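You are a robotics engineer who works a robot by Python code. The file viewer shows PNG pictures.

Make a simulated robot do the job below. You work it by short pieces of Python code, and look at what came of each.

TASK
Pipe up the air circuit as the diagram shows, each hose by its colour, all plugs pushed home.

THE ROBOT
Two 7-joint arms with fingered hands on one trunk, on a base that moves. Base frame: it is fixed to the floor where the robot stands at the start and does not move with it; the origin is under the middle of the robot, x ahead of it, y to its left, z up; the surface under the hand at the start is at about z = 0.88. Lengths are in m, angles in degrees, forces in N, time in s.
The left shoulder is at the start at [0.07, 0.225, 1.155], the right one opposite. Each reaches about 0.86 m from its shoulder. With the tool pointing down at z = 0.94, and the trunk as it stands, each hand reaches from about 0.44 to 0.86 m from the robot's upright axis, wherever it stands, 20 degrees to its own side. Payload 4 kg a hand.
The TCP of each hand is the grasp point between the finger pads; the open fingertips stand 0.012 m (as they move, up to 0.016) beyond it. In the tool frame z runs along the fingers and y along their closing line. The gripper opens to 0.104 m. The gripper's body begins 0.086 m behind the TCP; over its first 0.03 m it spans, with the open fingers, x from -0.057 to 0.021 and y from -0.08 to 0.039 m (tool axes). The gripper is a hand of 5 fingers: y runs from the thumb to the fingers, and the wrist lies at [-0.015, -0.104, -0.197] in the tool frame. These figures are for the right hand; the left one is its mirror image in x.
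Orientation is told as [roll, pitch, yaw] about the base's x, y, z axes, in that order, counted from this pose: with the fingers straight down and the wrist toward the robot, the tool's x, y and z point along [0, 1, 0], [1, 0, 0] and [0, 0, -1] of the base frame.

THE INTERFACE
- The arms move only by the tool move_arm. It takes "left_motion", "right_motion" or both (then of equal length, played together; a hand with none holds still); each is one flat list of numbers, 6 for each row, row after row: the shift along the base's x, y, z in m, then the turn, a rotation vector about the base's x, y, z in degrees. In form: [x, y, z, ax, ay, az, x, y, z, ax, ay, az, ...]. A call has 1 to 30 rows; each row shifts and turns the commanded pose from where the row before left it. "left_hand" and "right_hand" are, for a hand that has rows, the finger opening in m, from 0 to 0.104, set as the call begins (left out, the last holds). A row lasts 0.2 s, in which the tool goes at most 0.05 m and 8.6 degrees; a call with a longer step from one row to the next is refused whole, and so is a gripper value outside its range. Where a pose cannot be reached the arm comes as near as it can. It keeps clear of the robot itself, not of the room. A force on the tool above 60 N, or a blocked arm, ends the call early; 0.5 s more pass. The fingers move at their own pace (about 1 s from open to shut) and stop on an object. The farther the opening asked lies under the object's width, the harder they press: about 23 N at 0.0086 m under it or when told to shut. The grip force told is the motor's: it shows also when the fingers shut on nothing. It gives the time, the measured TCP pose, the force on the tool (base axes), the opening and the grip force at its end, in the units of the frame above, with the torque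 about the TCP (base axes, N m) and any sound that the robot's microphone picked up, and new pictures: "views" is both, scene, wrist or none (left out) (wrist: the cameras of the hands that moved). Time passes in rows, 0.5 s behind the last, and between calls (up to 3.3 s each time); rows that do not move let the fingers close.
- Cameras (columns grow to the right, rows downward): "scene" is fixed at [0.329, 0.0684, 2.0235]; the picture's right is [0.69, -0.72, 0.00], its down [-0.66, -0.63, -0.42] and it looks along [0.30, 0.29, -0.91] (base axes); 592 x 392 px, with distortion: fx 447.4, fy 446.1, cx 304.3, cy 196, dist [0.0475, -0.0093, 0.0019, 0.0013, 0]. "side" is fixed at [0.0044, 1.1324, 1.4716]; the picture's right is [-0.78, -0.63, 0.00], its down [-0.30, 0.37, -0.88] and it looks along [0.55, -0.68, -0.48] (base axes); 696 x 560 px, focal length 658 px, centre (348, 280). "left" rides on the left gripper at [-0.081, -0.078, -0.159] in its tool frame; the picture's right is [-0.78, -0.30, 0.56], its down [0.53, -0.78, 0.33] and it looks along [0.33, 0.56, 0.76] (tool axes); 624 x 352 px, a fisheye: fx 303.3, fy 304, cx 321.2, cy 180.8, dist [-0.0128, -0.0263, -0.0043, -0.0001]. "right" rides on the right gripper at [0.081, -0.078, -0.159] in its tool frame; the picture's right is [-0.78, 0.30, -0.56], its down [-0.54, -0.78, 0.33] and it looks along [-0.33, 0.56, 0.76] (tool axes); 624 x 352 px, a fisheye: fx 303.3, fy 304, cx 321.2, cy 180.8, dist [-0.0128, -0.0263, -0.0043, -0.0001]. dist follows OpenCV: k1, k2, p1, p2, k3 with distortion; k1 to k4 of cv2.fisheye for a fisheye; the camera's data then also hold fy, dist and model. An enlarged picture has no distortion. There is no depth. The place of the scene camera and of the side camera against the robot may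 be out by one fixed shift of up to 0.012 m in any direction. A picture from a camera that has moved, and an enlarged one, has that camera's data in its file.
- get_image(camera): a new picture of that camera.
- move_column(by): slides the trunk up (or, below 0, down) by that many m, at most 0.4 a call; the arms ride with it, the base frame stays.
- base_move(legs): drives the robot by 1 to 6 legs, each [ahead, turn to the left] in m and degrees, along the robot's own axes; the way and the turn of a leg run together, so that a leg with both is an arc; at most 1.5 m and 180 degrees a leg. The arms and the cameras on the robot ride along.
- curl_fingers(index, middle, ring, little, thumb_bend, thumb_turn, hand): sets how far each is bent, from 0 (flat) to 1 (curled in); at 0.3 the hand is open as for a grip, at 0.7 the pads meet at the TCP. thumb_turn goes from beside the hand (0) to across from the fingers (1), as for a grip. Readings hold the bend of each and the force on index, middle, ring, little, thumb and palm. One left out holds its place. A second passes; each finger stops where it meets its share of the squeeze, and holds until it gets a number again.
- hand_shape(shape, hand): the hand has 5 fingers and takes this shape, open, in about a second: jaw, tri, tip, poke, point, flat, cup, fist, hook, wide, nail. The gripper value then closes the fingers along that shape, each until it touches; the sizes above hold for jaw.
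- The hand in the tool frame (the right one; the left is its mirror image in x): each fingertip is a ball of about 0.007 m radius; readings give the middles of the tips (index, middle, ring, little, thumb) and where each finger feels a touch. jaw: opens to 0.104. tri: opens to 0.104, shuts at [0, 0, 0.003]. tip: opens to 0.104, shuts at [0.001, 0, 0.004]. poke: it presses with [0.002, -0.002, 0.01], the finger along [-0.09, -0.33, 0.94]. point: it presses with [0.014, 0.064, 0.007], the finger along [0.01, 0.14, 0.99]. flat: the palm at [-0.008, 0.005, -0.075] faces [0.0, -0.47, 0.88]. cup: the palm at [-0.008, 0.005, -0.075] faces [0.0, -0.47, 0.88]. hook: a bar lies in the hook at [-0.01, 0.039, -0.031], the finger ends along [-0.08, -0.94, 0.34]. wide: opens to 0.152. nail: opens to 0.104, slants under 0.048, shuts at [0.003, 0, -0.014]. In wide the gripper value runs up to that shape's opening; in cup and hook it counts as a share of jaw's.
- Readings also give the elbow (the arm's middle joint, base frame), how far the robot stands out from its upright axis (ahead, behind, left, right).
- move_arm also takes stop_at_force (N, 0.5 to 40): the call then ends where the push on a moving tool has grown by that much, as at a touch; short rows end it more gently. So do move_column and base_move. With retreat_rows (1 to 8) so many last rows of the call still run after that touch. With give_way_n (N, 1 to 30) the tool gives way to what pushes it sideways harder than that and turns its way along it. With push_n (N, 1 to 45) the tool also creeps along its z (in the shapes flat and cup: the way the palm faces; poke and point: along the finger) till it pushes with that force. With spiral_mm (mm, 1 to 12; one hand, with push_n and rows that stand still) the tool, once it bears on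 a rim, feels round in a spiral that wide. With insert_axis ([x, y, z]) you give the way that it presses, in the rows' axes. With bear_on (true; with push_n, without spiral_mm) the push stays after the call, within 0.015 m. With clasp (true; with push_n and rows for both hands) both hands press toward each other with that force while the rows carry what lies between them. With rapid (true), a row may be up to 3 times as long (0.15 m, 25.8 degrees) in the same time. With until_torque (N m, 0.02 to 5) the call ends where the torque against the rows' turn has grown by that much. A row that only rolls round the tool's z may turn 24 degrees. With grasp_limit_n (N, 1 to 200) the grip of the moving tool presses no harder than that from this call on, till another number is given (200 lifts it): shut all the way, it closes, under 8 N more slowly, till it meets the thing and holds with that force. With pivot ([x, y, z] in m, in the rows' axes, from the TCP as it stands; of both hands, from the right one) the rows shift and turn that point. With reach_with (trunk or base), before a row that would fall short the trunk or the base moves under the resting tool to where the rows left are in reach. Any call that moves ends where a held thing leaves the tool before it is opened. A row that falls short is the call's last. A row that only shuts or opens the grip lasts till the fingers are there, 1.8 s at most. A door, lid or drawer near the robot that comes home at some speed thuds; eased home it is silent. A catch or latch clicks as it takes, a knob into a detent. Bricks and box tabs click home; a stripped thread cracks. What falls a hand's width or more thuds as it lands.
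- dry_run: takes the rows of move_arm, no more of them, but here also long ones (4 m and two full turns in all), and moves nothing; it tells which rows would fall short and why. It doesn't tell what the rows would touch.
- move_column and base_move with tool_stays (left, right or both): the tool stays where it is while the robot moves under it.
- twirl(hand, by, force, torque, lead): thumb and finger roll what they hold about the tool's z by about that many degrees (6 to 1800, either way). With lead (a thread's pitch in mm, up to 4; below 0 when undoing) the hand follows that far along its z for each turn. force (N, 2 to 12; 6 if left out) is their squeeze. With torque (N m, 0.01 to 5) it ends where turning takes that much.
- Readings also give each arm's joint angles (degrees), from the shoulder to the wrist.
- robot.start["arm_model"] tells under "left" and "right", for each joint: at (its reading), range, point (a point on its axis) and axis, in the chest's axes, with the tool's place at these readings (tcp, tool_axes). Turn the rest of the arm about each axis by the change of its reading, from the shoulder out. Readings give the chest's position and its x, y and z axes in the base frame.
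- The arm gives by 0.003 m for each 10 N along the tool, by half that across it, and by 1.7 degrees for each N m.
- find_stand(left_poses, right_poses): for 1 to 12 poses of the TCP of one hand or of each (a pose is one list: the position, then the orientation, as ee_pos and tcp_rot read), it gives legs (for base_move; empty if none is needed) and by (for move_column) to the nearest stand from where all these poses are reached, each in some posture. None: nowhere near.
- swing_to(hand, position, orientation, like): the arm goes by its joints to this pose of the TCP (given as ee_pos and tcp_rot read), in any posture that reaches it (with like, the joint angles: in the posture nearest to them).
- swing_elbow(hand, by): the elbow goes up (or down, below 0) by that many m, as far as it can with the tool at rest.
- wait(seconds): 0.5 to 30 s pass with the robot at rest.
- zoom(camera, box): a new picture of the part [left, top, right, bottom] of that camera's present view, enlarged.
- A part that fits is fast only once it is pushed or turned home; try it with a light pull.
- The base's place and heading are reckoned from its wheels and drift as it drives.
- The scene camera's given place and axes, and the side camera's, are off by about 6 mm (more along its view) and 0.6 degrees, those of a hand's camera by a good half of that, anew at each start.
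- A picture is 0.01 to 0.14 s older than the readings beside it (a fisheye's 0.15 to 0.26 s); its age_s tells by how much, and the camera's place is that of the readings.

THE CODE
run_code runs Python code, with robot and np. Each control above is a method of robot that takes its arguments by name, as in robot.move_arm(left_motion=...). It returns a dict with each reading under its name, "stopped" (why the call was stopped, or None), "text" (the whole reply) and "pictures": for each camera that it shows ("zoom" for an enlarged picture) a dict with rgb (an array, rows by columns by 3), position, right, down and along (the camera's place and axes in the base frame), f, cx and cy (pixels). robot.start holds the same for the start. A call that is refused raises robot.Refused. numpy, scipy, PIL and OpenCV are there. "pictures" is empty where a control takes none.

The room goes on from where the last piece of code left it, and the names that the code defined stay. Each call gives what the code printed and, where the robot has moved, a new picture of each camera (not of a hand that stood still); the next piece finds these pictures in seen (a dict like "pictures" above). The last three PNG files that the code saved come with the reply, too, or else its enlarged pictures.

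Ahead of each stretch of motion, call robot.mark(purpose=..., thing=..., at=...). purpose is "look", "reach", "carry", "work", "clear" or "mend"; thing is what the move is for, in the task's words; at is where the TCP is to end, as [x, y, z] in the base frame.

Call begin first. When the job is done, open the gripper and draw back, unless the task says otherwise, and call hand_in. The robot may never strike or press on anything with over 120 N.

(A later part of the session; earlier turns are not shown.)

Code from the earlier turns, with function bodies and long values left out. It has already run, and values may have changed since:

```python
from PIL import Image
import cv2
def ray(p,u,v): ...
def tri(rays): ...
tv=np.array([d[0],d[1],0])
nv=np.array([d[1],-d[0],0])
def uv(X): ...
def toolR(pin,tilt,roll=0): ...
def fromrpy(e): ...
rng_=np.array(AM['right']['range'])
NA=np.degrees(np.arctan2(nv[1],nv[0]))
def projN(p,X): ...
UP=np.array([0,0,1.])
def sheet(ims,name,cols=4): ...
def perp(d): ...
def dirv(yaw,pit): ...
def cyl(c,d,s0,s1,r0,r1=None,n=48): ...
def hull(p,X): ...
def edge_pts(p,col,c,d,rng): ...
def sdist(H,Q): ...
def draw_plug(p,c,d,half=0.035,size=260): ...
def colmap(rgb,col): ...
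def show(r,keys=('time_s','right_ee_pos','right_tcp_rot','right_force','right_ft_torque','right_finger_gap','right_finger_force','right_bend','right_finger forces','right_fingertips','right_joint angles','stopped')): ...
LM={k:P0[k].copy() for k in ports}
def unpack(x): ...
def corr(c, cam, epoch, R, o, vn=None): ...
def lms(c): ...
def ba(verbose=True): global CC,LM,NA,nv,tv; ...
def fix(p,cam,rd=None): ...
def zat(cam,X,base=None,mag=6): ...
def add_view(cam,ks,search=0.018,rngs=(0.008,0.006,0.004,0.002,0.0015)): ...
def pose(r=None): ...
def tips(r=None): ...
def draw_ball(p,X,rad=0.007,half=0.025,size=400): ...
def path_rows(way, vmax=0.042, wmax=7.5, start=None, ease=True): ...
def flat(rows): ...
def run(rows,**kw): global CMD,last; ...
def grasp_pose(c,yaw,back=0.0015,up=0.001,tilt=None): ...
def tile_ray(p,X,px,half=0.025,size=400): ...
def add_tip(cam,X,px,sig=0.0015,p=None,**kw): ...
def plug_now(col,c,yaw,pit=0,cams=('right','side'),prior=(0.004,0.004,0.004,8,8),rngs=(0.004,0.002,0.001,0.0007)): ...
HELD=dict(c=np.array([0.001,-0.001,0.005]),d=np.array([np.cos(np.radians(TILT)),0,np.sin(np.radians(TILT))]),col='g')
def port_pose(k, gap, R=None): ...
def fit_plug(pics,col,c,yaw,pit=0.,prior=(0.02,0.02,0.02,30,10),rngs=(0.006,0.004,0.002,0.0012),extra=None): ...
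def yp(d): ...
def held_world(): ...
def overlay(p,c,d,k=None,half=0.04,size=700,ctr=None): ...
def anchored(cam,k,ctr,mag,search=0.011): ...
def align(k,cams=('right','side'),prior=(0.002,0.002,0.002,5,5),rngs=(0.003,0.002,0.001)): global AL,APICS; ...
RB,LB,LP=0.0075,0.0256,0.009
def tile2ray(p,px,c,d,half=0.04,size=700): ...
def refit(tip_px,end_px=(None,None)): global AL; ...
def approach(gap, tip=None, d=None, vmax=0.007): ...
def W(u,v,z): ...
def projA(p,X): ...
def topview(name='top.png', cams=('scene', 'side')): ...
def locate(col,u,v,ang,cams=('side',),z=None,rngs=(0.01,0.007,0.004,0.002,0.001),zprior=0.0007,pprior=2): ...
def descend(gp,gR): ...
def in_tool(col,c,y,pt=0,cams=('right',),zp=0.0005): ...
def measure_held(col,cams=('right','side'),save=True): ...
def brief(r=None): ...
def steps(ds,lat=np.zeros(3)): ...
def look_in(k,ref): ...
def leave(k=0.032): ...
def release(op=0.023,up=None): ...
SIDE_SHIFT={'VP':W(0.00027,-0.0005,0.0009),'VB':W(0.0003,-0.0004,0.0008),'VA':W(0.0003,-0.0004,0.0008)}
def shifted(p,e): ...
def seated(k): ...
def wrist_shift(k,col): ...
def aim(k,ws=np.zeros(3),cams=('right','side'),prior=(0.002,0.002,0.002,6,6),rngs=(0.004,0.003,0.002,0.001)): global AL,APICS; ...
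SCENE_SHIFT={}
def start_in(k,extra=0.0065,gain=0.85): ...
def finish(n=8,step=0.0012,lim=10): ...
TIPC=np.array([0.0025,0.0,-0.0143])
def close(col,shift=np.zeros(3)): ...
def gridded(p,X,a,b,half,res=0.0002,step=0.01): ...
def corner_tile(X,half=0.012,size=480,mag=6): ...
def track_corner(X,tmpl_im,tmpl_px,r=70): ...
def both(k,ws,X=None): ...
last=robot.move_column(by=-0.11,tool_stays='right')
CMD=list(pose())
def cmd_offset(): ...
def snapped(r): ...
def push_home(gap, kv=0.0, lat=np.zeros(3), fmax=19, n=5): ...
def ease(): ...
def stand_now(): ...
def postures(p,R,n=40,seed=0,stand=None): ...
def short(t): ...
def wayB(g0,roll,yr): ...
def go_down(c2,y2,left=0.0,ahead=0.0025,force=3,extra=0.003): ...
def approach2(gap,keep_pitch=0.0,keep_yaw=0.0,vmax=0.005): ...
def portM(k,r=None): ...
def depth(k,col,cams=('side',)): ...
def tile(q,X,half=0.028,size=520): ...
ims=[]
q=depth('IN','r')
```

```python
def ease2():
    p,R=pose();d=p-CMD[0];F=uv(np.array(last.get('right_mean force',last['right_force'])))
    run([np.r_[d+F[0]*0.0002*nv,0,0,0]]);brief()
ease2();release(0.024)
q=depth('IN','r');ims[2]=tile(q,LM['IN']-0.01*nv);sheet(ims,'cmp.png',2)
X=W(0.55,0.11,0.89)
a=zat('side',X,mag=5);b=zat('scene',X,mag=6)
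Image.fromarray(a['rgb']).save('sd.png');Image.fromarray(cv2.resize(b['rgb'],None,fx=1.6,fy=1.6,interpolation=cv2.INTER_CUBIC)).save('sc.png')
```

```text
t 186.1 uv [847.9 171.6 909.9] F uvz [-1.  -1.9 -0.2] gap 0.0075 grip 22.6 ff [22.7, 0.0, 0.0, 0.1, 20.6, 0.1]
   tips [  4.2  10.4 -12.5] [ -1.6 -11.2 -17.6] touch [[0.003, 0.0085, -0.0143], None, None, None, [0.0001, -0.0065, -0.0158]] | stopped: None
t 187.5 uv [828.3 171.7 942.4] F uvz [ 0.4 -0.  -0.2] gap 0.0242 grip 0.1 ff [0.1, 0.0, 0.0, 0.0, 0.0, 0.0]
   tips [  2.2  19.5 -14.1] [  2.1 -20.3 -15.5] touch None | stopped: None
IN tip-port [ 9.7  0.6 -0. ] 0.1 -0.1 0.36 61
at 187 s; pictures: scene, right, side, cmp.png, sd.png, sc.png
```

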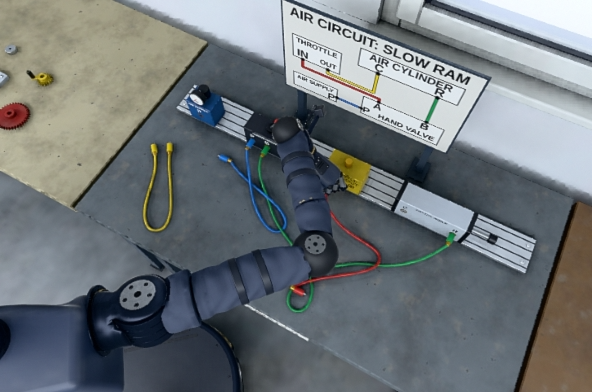

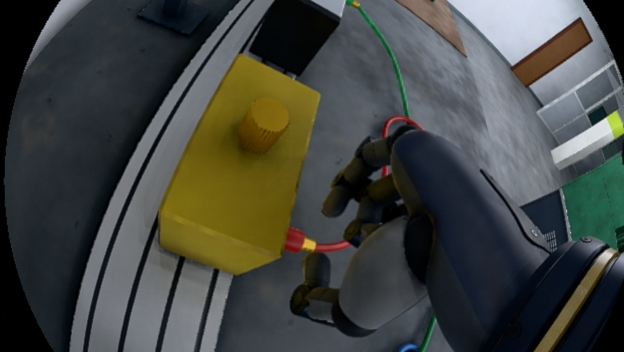

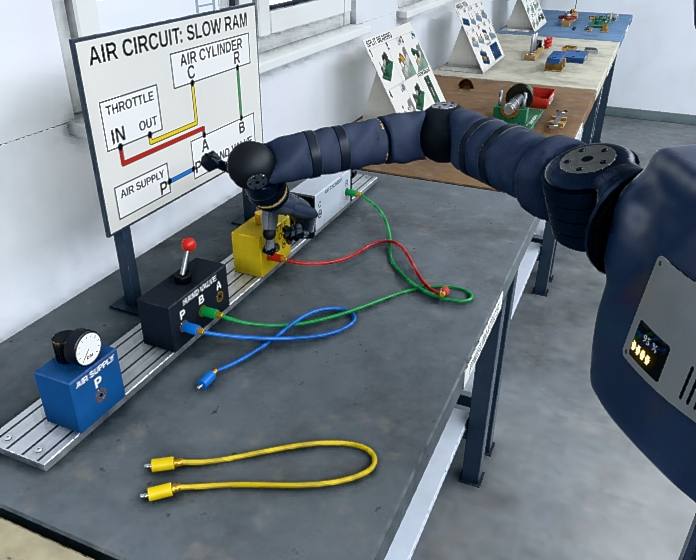

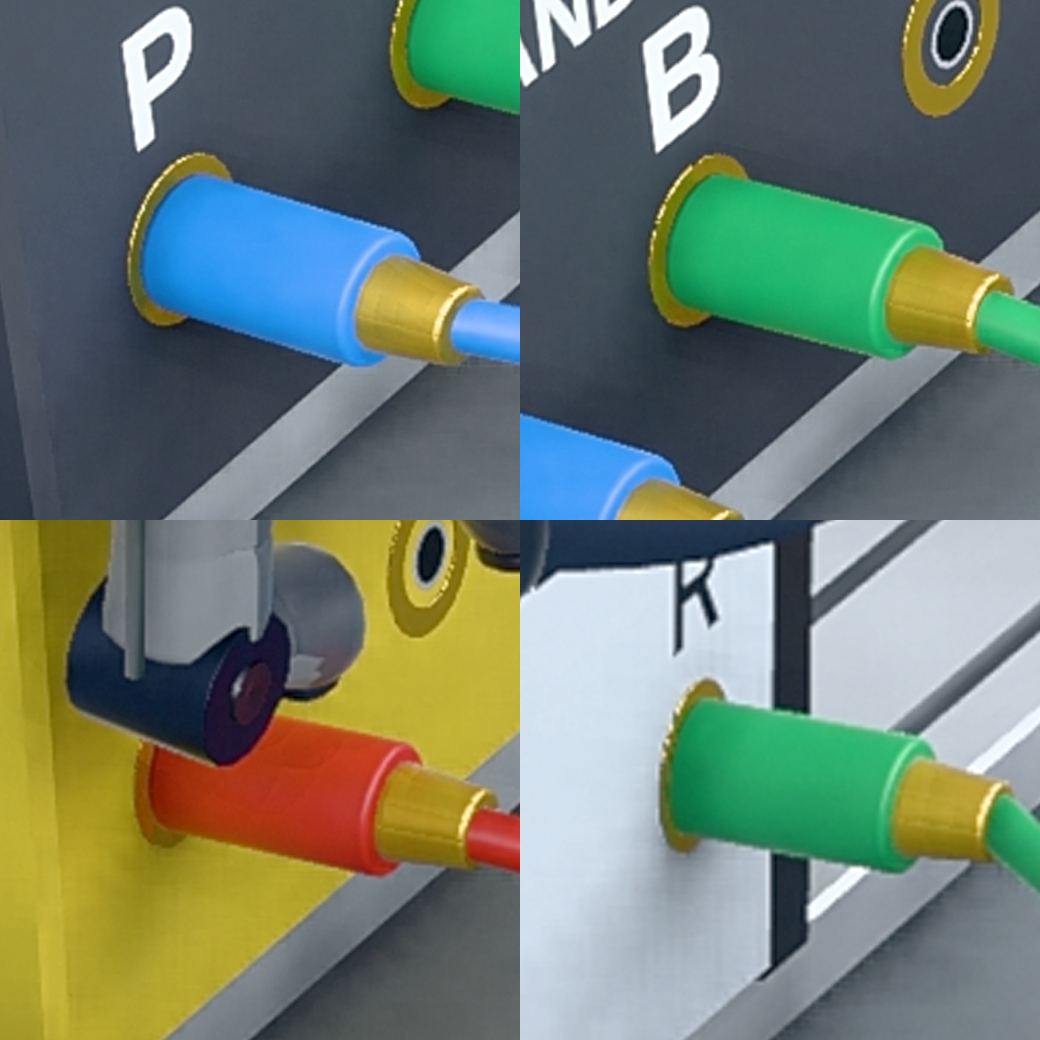

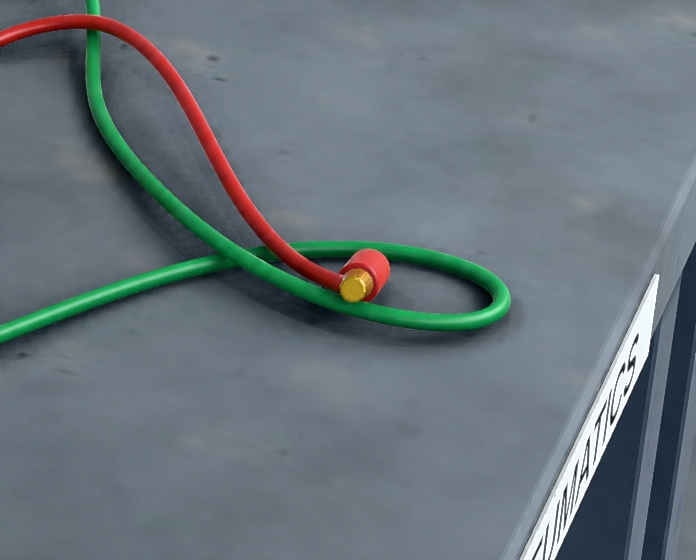

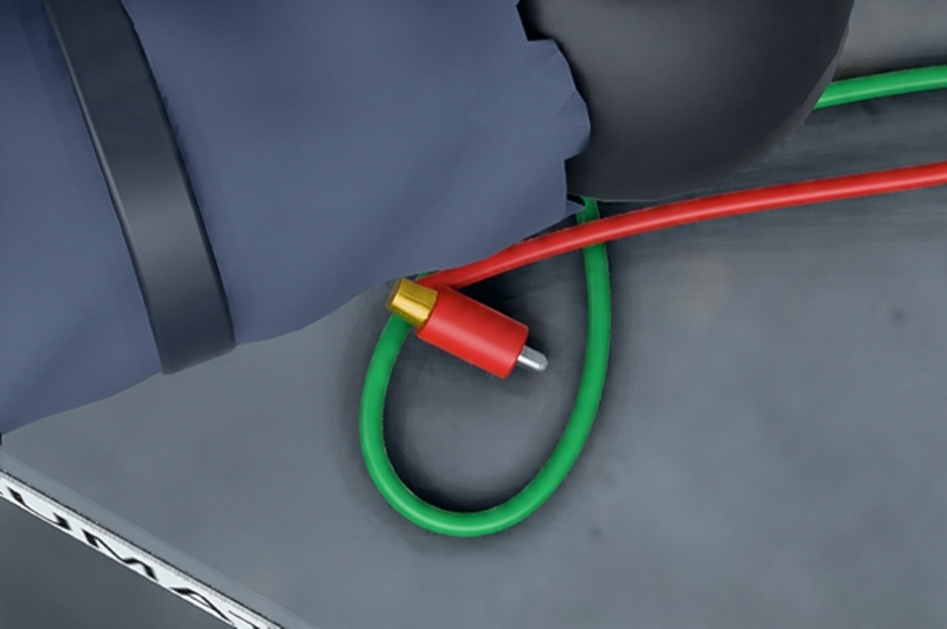

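```python
A=a;B=b
# barb end and pin tip picked in the enlarged pictures
def rs(px): return ray(A,*px)
def rc(px): return ray(B,px[0]/1.6,px[1]/1.6)
Xb,e=tri([rs((353,289)),rc((394,294))]);print('barb end',np.round(uv(Xb),4),e)
o,d=rc((547,365));Xt=o+d*(0.888-o[2])/d[2];print('tip if z=.888',np.round(uv(Xt),4),np.linalg.norm(Xt-Xb))
c=Xb+(Xt-Xb)*0.0228/0.0446;yy,pp=yp((Xt-Xb)/np.linalg.norm(Xt-Xb));print(yy-NA,pp)
pics=[zat('side',c),zat('scene',c)]
c2,y2,p2,e,n=fit_plug(pics,'r',c,yy,pp,prior=(0.01,0.01,0.005,10,10),rngs=(0.004,0.003,0.002,0.001));print(np.round(uv(c2),4),y2-NA,p2,e,n)
sheet([draw_plug(p,c2,dirv(y2,p2),size=450) for p in pics],'plug.png',2)
R2=(c2,y2,p2)
# hose points: scene pixel -> ray, find height where it meets the hose in the side picture
def on_hose(px,col,zs=np.arange(0.881,0.95,0.0005)):
    o,d=rc(px);P=np.array([o+d*(z-o[2])/d[2] for z in zs]);q=projA(A,P);cm=colmap(A['rgb'],col)
    s=np.array([cm[int(y),int(x)] if 0<=x<696 and 0<=y<560 else 0 for x,y in q]);idx=np.where(s>0.5)[0]
    groups=np.split(idx,np.where(np.diff(idx)>1)[0]+1) if len(idx) else []
    return [np.round(uv(P[g].mean(0))*1000).astype(int) for g in groups]
for px in [(440,279),(490,267),(530,250),(595,230),(700,208),(800,191),(930,175)]: print('red',px,on_hose(px,'r'))
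for px in [(398,330),(372,410),(400,495),(465,524),(545,490),(590,400),(598,320),(594,250),(588,205)]: print('green',px,on_hose(px,'g'))
```

```text
barb end [0.543  0.1302 0.899 ] [0.0001, 0.0001]
tip if z=.888 [0.5478 0.0868 0.888 ] 0.04497326764955514
-83.65172068062056 -14.107987245729193
[0.5456 0.1081 0.8911] -84.7516450647038 -16.063902739609713 0.19887195153242992 138
red (440, 279) [array([553, 122, 895])]
red (490, 267) [array([563, 112, 892])]
red (530, 250) [array([572, 105, 891])]
red (595, 230) [array([585,  92, 891])]
red (700, 208) [array([604,  70, 891])]
red (800, 191) [array([620,  48, 894])]
red (930, 175) [array([640,  20, 896])]
green (398, 330) [array([537, 126, 889]), array([533, 123, 912])]
green (372, 410) [array([515, 122, 888]), array([512, 119, 910])]
green (400, 495) [array([499, 104, 890])]
green (465, 524) [array([502,  86, 885])]
green (545, 490) [array([519,  72, 883])]
green (590, 400) [array([546,  73, 884])]
green (598, 320) [array([566,  81, 884])]
green (594, 250) [array([582,  91, 882])]
green (588, 205) [array([592,  98, 884])]
at 187 s; pictures: plug.png
```

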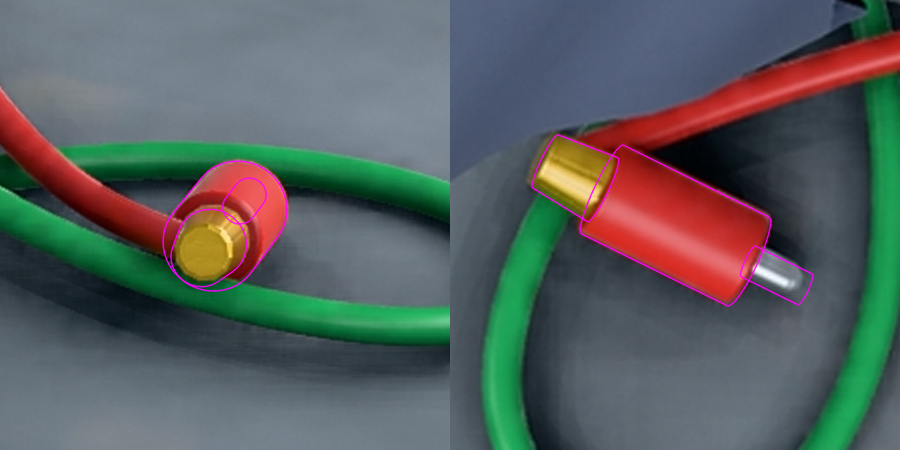

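```python
print(rng_)
print(last['right_joint angles'],last['chest position'],last['trunk travel left (down, up)'],stand_now())
c2,y2,p2=R2
for tilt in (-7,0,8):
  for roll in (0,12):
    R=toolR(y2,tilt,roll);p=c2-R@TIPC
    for dz in (0,0.1,0.2,0.3):
        st=list(stand_now());st[3]+=dz
        o=postures(p,R,n=14,stand=st)
        print(tilt,roll,dz,len(o),[(list(x[0]),x[2]) for x in sorted(o,key=lambda x:-x[2])[:2]])
```

```text
[[ -66.  170.]
 [ -23.  147.]
 [-147.  147.]
 [   2.  144.]
 [-164.  164.]
 [-115.  115.]
 [-172.  172.]]
[68.8, 84.9, -73.9, 88.0, -118.7, 111.1, -40.7] [0.0053, 0.4505, 1.178] [-0.671, 0.269] (0.0053, 0.4505, 56.4, 1.178)
-7 0 0 8 [([np.int64(85), np.int64(17), np.int64(107), np.int64(113), np.int64(63), np.int64(81), np.int64(-92)], 31), ([np.int64(84), np.int64(16), np.int64(106), np.int64(113), np.int64(64), np.int64(83), np.int64(-93)], 31)]
-7 0 0.1 7 [([np.int64(47), np.int64(107), np.int64(-102), np.int64(104), np.int64(-65), np.int64(68), np.int64(13)], 40), ([np.int64(72), np.int64(17), np.int64(119), np.int64(104), np.int64(75), np.int64(79), np.int64(-87)], 28)]
-7 0 0.2 7 [([np.int64(41), np.int64(91), np.int64(-109), np.int64(90), np.int64(-59), np.int64(55), np.int64(7)], 38), ([np.int64(54), np.int64(13), np.int64(121), np.int64(90), np.int64(91), np.int64(85), np.int64(-79)], 26)]
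-7 0 0.3 7 [([np.int64(19), np.int64(73), np.int64(-93), np.int64(69), np.int64(-53), np.int64(52), np.int64(-1)], 54), ([np.int64(-26), np.int64(61), np.int64(-19), np.int64(69), np.int64(-88), np.int64(73), np.int64(7)], 40)]
-7 12 0 7 [([np.int64(117), np.int64(28), np.int64(113), np.int64(121), np.int64(-129), np.int64(-51), np.int64(93)], 23), ([np.int64(92), np.int64(19), np.int64(107), np.int64(121), np.int64(71), np.int64(74), np.int64(-101)], 23)]
-7 12 0.1 7 [([np.int64(48), np.int64(113), np.int64(-104), np.int64(113), np.int64(-73), np.int64(55), np.int64(15)], 31), ([np.int64(66), np.int64(13), np.int64(115), np.int64(113), np.int64(93), np.int64(86), np.int64(-99)], 29)]
-7 12 0.2 5 [([np.int64(42), np.int64(96), np.int64(-112), np.int64(99), np.int64(-67), np.int64(40), np.int64(12)], 35), ([np.int64(54), np.int64(11), np.int64(123), np.int64(99), np.int64(104), np.int64(82), np.int64(-90)], 24)]
-7 12 0.3 7 [([np.int64(20), np.int64(79), np.int64(-98), np.int64(81), np.int64(-56), np.int64(33), np.int64(2)], 49), ([np.int64(-32), np.int64(72), np.int64(-30), np.int64(81), np.int64(-80), np.int64(48), np.int64(11)], 34)]
0 0 0 6 [([np.int64(37), np.int64(119), np.int64(-81), np.int64(116), np.int64(-65), np.int64(78), np.int64(22)], 28), ([np.int64(85), np.int64(13), np.int64(107), np.int64(116), np.int64(64), np.int64(77), np.int64(-87)], 28)]
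0 0 0.1 8 [([np.int64(43), np.int64(105), np.int64(-97), np.int64(107), np.int64(-71), np.int64(69), np.int64(23)], 37), ([np.int64(75), np.int64(14), np.int64(120), np.int64(107), np.int64(73), np.int64(71), np.int64(-81)], 27)]
0 0 0.2 8 [([np.int64(38), np.int64(90), np.int64(-104), np.int64(93), np.int64(-68), np.int64(57), np.int64(19)], 43), ([np.int64(62), np.int64(14), np.int64(128), np.int64(93), np.int64(82), np.int64(71), np.int64(-73)], 19)]
0 0 0.3 8 [([np.int64(18), np.int64(73), np.int64(-90), np.int64(72), np.int64(-64), np.int64(53), np.int64(12)], 57), ([np.int64(-20), np.int64(65), np.int64(-32), np.int64(72), np.int64(-88), np.int64(69), np.int64(17)], 46)]
0 12 0 8 [([np.int64(116), np.int64(24), np.int64(115), np.int64(124), np.int64(-128), np.int64(-46), np.int64(98)], 20), ([np.int64(30), np.int64(127), np.int64(-81), np.int64(124), np.int64(-67), np.int64(60), np.int64(21)], 20)]
0 12 0.1 6 [([np.int64(39), np.int64(111), np.int64(-97), np.int64(115), np.int64(-78), np.int64(54), np.int64(27)], 29), ([np.int64(65), np.int64(8), np.int64(114), np.int64(115), np.int64(96), np.int64(83), np.int64(-93)], 29)]
0 12 0.2 7 [([np.int64(34), np.int64(95), np.int64(-103), np.int64(102), np.int64(-78), np.int64(41), np.int64(27)], 42), ([np.int64(54), np.int64(7), np.int64(121), np.int64(102), np.int64(106), np.int64(78), np.int64(-83)], 26)]
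0 12 0.3 7 [([np.int64(20), np.int64(78), np.int64(-97), np.int64(83), np.int64(-71), np.int64(35), np.int64(21)], 50), ([np.int64(-31), np.int64(70), np.int64(-29), np.int64(83), np.int64(-92), np.int64(51), np.int64(25)], 35)]
8 0 0 7 [([np.int64(28), np.int64(118), np.int64(-75), np.int64(118), np.int64(-68), np.int64(77), np.int64(31)], 26), ([np.int64(84), np.int64(8), np.int64(108), np.int64(118), np.int64(65), np.int64(72), np.int64(-81)], 26)]
8 0 0.1 8 [([np.int64(38), np.int64(103), np.int64(-92), np.int64(109), np.int64(-77), np.int64(71), np.int64(34)], 35), ([np.int64(-35), np.int64(115), np.int64(-41), np.int64(109), np.int64(-53), np.int64(47), np.int64(21)], 31)]
8 0 0.2 8 [([np.int64(25), np.int64(88), np.int64(-89), np.int64(95), np.int64(-77), np.int64(60), np.int64(32)], 49), ([np.int64(-34), np.int64(86), np.int64(-27), np.int64(95), np.int64(-81), np.int64(64), np.int64(33)], 32)]
8 0 0.3 8 [([np.int64(17), np.int64(71), np.int64(-86), np.int64(74), np.int64(-75), np.int64(57), np.int64(26)], 58), ([np.int64(-14), np.int64(65), np.int64(-38), np.int64(74), np.int64(-94), np.int64(70), np.int64(28)], 45)]
8 12 0 7 [([np.int64(114), np.int64(19), np.int64(117), np.int64(126), np.int64(-125), np.int64(-41), np.int64(104)], 18), ([np.int64(56), np.int64(123), np.int64(-92), np.int64(126), np.int64(97), np.int64(-79), np.int64(-142)], 18)]
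8 12 0.1 8 [([np.int64(-3), np.int64(111), np.int64(-65), np.int64(118), np.int64(103), np.int64(-43), np.int64(-141)], 26), ([np.int64(34), np.int64(109), np.int64(-92), np.int64(118), np.int64(-86), np.int64(56), np.int64(41)], 26)]
8 12 0.2 9 [([np.int64(35), np.int64(93), np.int64(-102), np.int64(104), np.int64(-89), np.int64(46), np.int64(43)], 40), ([np.int64(-14), np.int64(93), np.int64(-56), np.int64(104), np.int64(93), np.int64(-44), np.int64(-137)], 35)]
8 12 0.3 7 [([np.int64(26), np.int64(76), np.int64(-101), np.int64(85), np.int64(-84), np.int64(39), np.int64(39)], 46), ([np.int64(-22), np.int64(71), np.int64(-40), np.int64(85), np.int64(-99), np.int64(53), np.int64(38)], 44)]
at 187 s; pictures: none, as the robot has not moved
```

```python
c2,y2,p2=R2;c2=c2+0.0004*UP+0.0005*tv
Rg=toolR(y2,-5,12);pg=c2-0.0015*dirv(y2,0)-Rg@TIPC
p,R=pose();CMD=[p,R]
way=[(W(0.76,0.17,0.975),toolR(NA-22,3,3)),(W(0.60,0.12,0.965),toolR(y2+15,-3,10)),(pg+0.028*UP,Rg)]
rows=path_rows(way);print(len(rows))
r=robot.dry_run(right_motion=flat(np.r_[rows,[[0,0,-0.03,0,0,0]]]));print(r['text'][:600])
topview()
```

```text
12
right hand would fall short: row 2, 3, 4 (row 2: joint 6 at its end (1 is at the shoulder); short by 0.021 m and 4.0 degrees; another posture of the arm reaches the last pose; with reach_with the robot looks for a place from which the rows are in reach)
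right fingertips at the last pose, as now bent (base frame): [[0.475, 0.252, 0.883], [0.487, 0.266, 0.922], [0.483, 0.28, 0.932], [0.478, 0.289, 0.941], [0.512, 0.266, 0.892]]
at 187 s; pictures: scene, side, top.png
```

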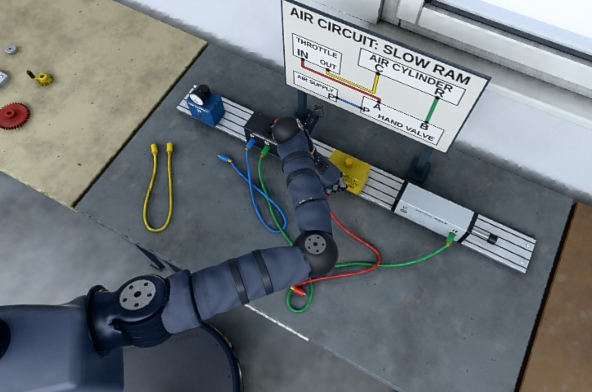

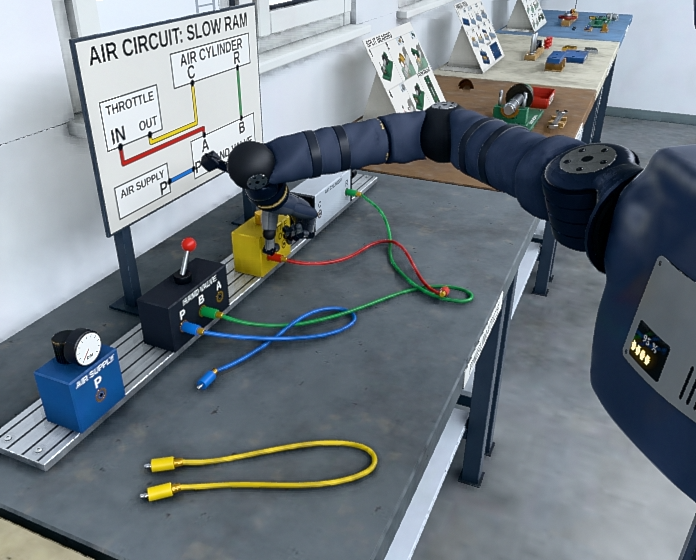

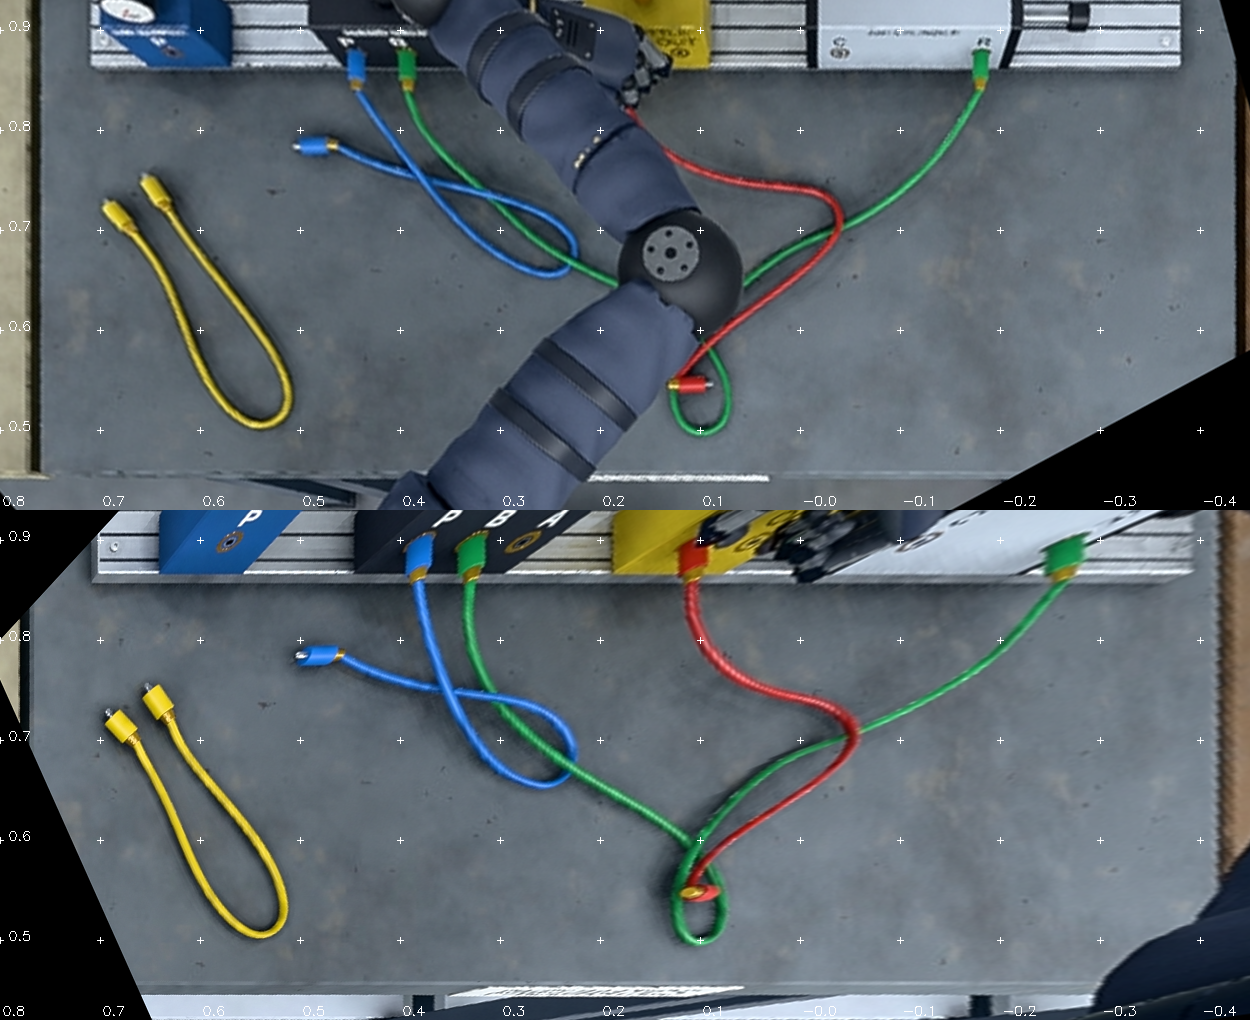

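```python
for rl,z in ((14,0.955),(20,0.96)):
    way=[(W(0.77,0.16,z),toolR(NA-22,5,rl)),(W(0.61,0.12,z),toolR(y2+15,0,14)),(pg+0.028*UP,Rg)]
    rows=path_rows(way);r=robot.dry_run(right_motion=flat(np.r_[rows,[[0,0,-0.03,0,0,0]]]));print(rl,len(rows),short(r['text']))
    if short(r['text'])=='OK': break
# the carry that follows
def carry_way():
    return [(pg+0.075*UP+0.01*tv,toolR(y2,22,12)),(W(0.60,0.22,1.0),toolR(NA-55,38,15)),(W(0.68,0.40,0.99),toolR(NA-15,32,20)),(W(0.775,0.36,0.945),toolR(NA,16,25)),(W(0.82,0.331,0.914),toolR(NA,11,25))]
cw=carry_way();full=[way[0],way[1],(pg,Rg)]+cw
rr=path_rows(full,vmax=0.07,wmax=14,ease=False);print(len(rr));print(robot.dry_run(right_motion=flat(rr))['text'][:400])
```

```text
14 13 OK
17
every row is in reach
right fingertips at the last pose, as now bent (base frame): [[0.701, 0.525, 0.916], [0.682, 0.528, 0.955], [0.666, 0.524, 0.961], [0.654, 0.519, 0.966], [0.691, 0.559, 0.934]]
at 187 s; pictures: scene, side
```

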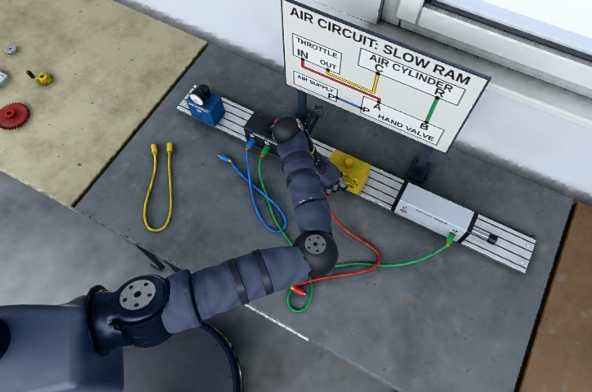

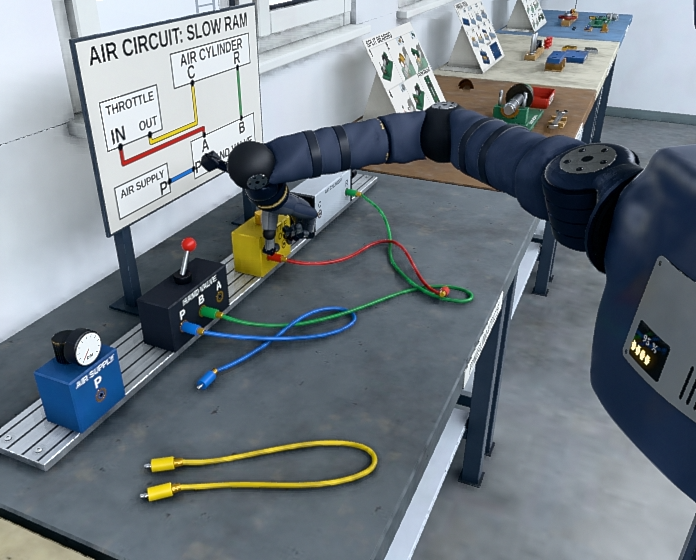

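```python
robot.mark(purpose='reach',thing='second plug of the red hose',at=flat(pg))
run(rows,right_hand=0.019);brief();print(last['right_joint angles'])
c3,y3=in_tool('r',c2,y2,pt=-16,zp=0.001)
print(np.round(uv(c3)*1000,1),y3-NA)
q=zat('right',c2+0.012*nv,mag=2.5);Image.fromarray((255*(q['rgb']/255.)**0.7).astype(np.uint8)).save('wr.png')
q=zat('side',c2+0.012*nv+0.01*UP,mag=6);Image.fromarray(q['rgb']).save('sd.png')
```

```text
t 190.6 uv [548.5 115.2 903.3] F uvz [ 0.7 -0.2 -0.4] gap 0.0193 grip 0.0 ff [0.0, 0.1, 0.1, 0.1, 0.0, 0.1]
   tips [  2.6  16.6 -13.5] [  1.9 -17.6 -15.1] touch None | stopped: None
[67.0, 129.9, -93.3, 122.9, -73.9, 85.3, 20.9]
plug from tip middle (ahead,left,up) mm [  1.8  -1.1 -25. ] yaw vs hand 1.5 fit 0.12 82
[545.4 109.6 892.1] -83.38657390288175
at 191 s; pictures: scene, right, side, plug.png, wr.png, sd.png
```

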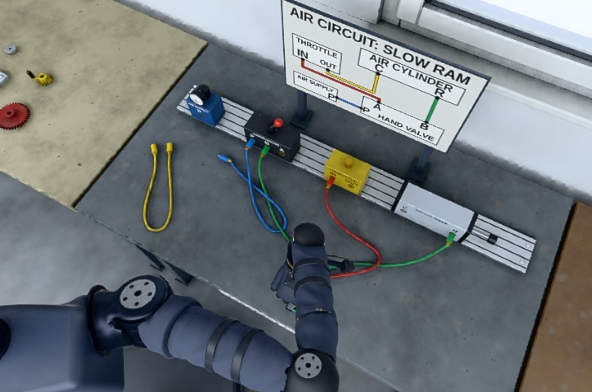

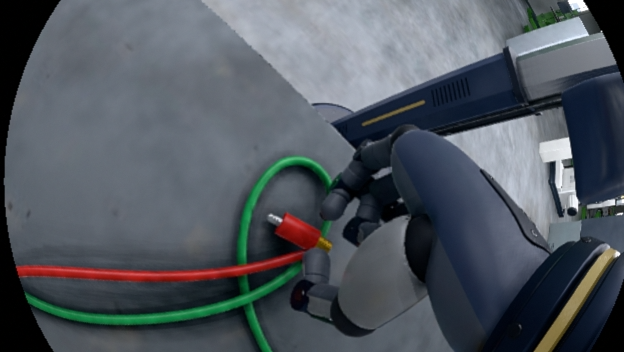

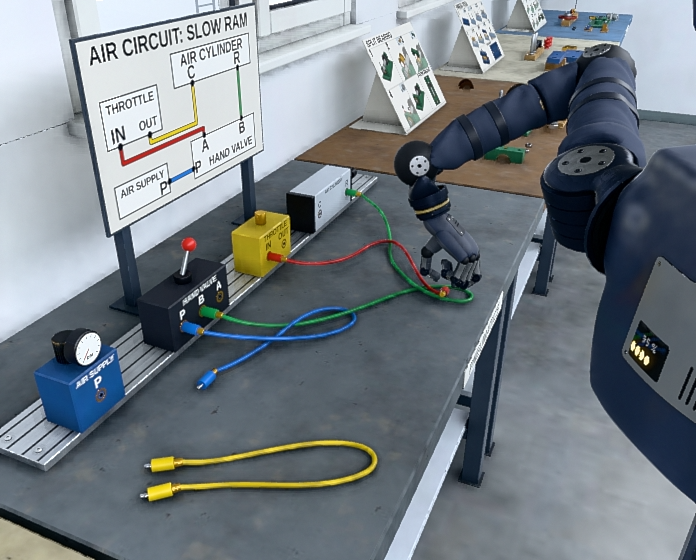

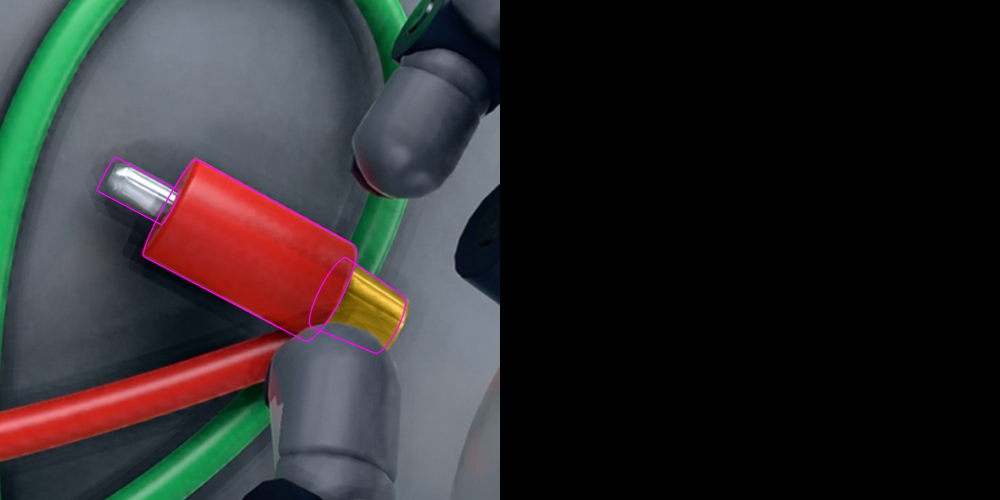

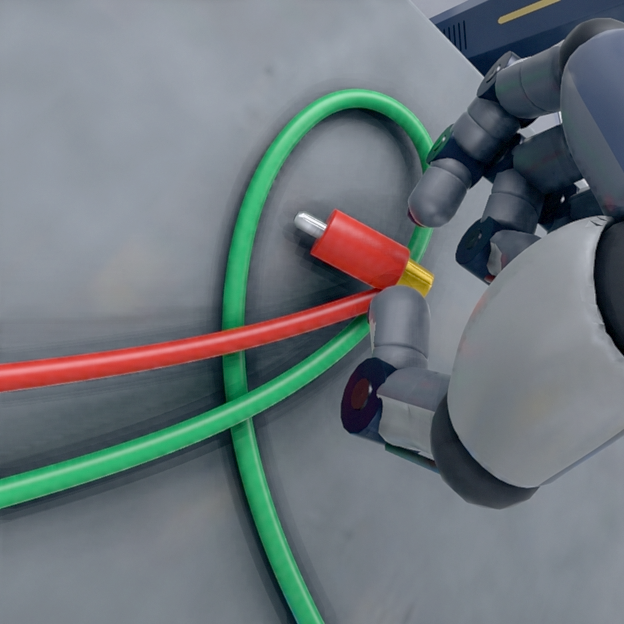

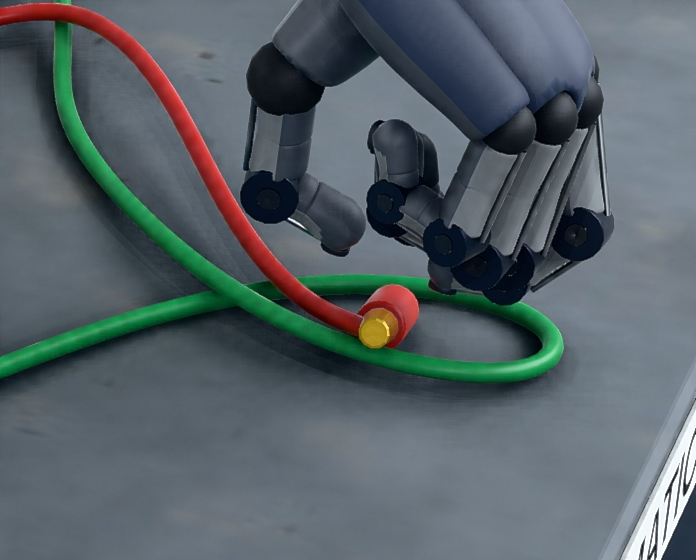

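```python
go_down(c3,y3,left=0.0012,ahead=0.001,extra=0.002)
c4,y4=in_tool('r',c3,y3,pt=-16,zp=0.002,cams=('right','side'))
print(np.round(uv(c4)*1000,1),[np.round(uv(t)*1000,1) for t in tips()])
q=zat('right',c2+0.006*nv,mag=4);Image.fromarray((255*(q['rgb']/255.)**0.7).astype(np.uint8)).save('wr.png')
q=zat('side',c2+0.012*nv+0.01*UP,mag=6);Image.fromarray(q['rgb']).save('sd.png')
```

```text
t 192.8 uv [545.9 113.8 879.9] F uvz [ 0.5 -0.7  1.4] gap 0.0194 grip 0.0 ff [0.0, 0.0, 0.0, 0.1, 0.0, 0.0]
   tips [  2.6  16.6 -13.5] [  3.  -16.9 -14.7] touch None | stopped: stopped in row 8 (right hand): the force on the tool changed by as much as was asked; the commanded pose now lies on the row's line, as far along as the tool got
plug from tip middle (ahead,left,up) mm [ 1.   1.3 -3.1] yaw vs hand 3.2 fit 0.26 100
[544.9 108.7 890.3] [array([527.3, 108.3, 889.3]), array([559.7, 110.7, 897.5])]
at 193 s; pictures: scene, right, side, plug.png, wr.png, sd.png
```

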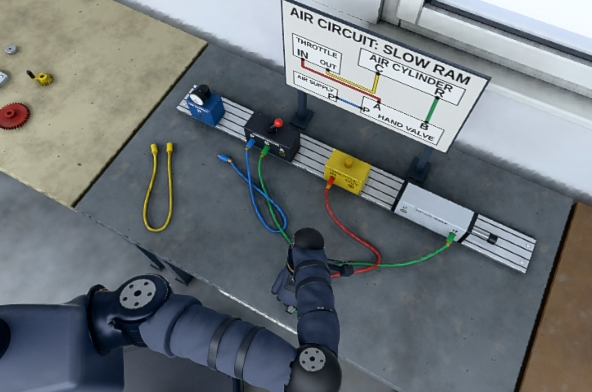

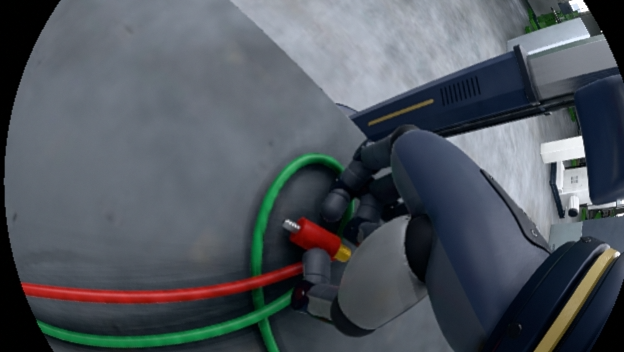

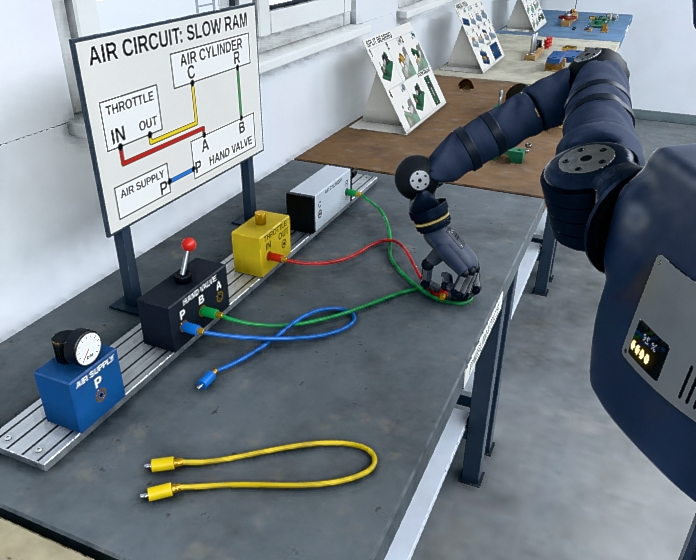

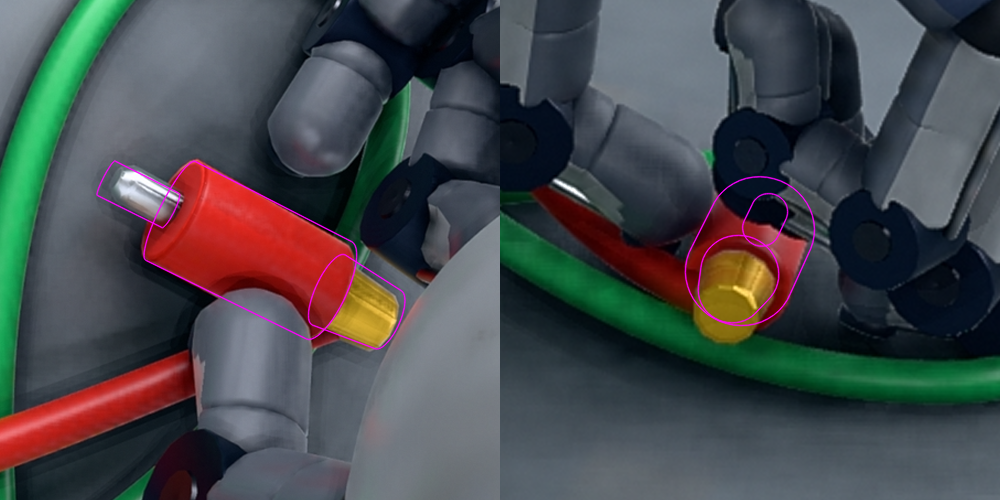

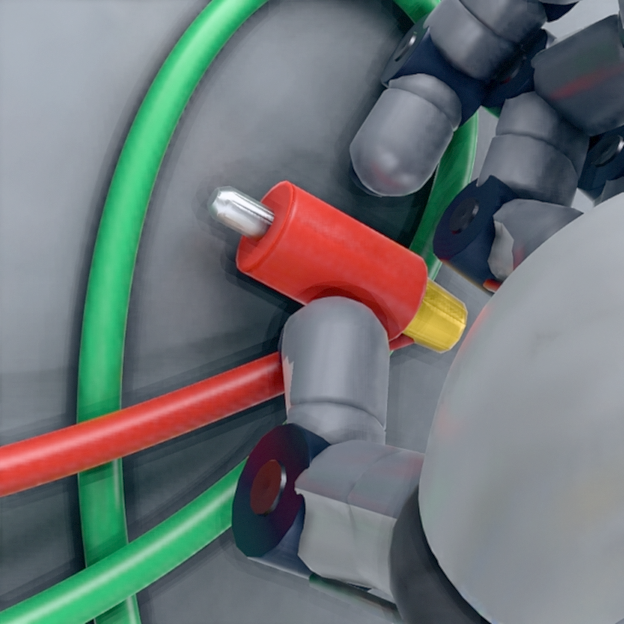

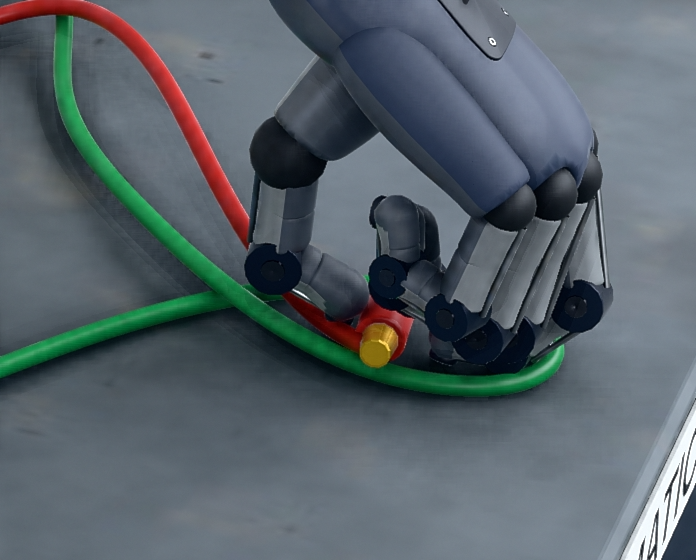

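```python
pics=[zat('right',c4,mag=4),zat('side',c4)]
Xe=ray(q,377,352)
def ex(x):
    cc,dd=x[:3]/1000,dirv(*x[3:]);return np.cross(cc-dd*(LB/2+0.010)-Xe[0],Xe[1])/0.0003
c5,y5,p5,e,n=fit_plug(pics,'r',c4,y4,-5,prior=(0.004,0.004,0.003,8,15),rngs=(0.003,0.002,0.001),extra=ex);print(np.round(uv(c5)*1000,1),y5-NA,p5,e,n)
sheet([draw_plug(p,c5,dirv(y5,p5),size=500) for p in pics],'plug.png',2)
```

```text
[545.3 108.2 891.2] -80.31848897587805 -4.386627721511992 0.12649745186046477 97
at 193 s; pictures: plug.png
```

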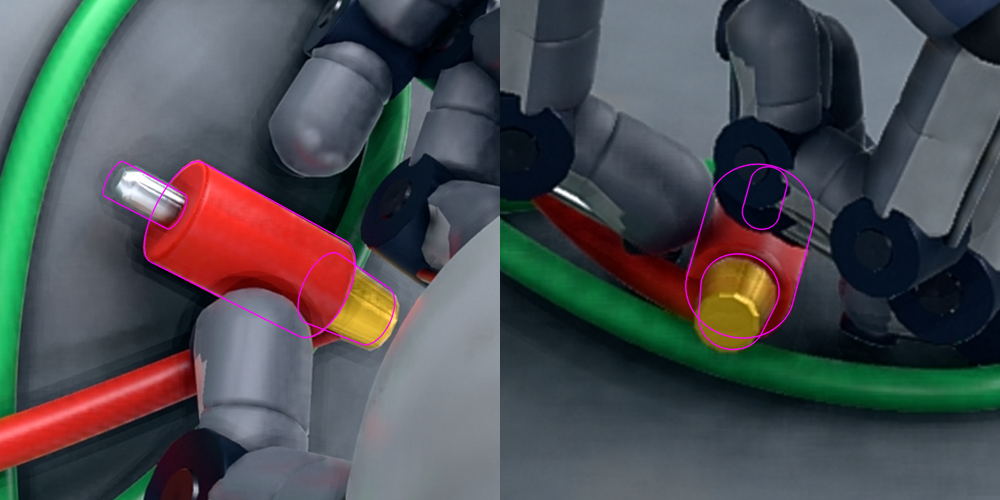

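```python
p,R=pose();a_,b_=tips();Rn=toolR(y5-1,3,7);pn=a_-Rn@(R.T@(a_-p))+0.0012*tv-0.0003*UP
rows=path_rows([(pn,Rn)],vmax=0.005,wmax=4,start=(p,R),ease=False);print(np.round(rows,4))
run(rows,stop_at_force=5);brief()
print([np.round(uv(t)*1000,1) for t in tips()])
c6,y6=in_tool('r',c5,y5,pt=-3,zp=0.002,cams=('right','side'))
```

```text
[[-0.0003  0.     -0.0008 -3.1472  0.4962  0.6947]
 [-0.0003  0.     -0.0008 -3.1472  0.4962  0.6947]
 [-0.0003  0.     -0.0008 -3.1472  0.4962  0.6947]]
t 194.0 uv [546.  112.9 878.4] F uvz [0.4 0.7 2.7] gap 0.0196 grip 0.1 ff [0.2, 0.0, 0.1, 0.0, 0.0, 0.0]
   tips [  2.6  16.6 -13.5] [  2.9 -17.7 -16.3] touch None | stopped: None
[array([528.3, 108.4, 889.9]), array([561.7, 113.3, 896.9])]
plug from tip middle (ahead,left,up) mm [ 2.9 -0.4 -2.3] yaw vs hand 1.7 fit 0.12 80
at 194 s; pictures: scene, right, side, plug.png
```

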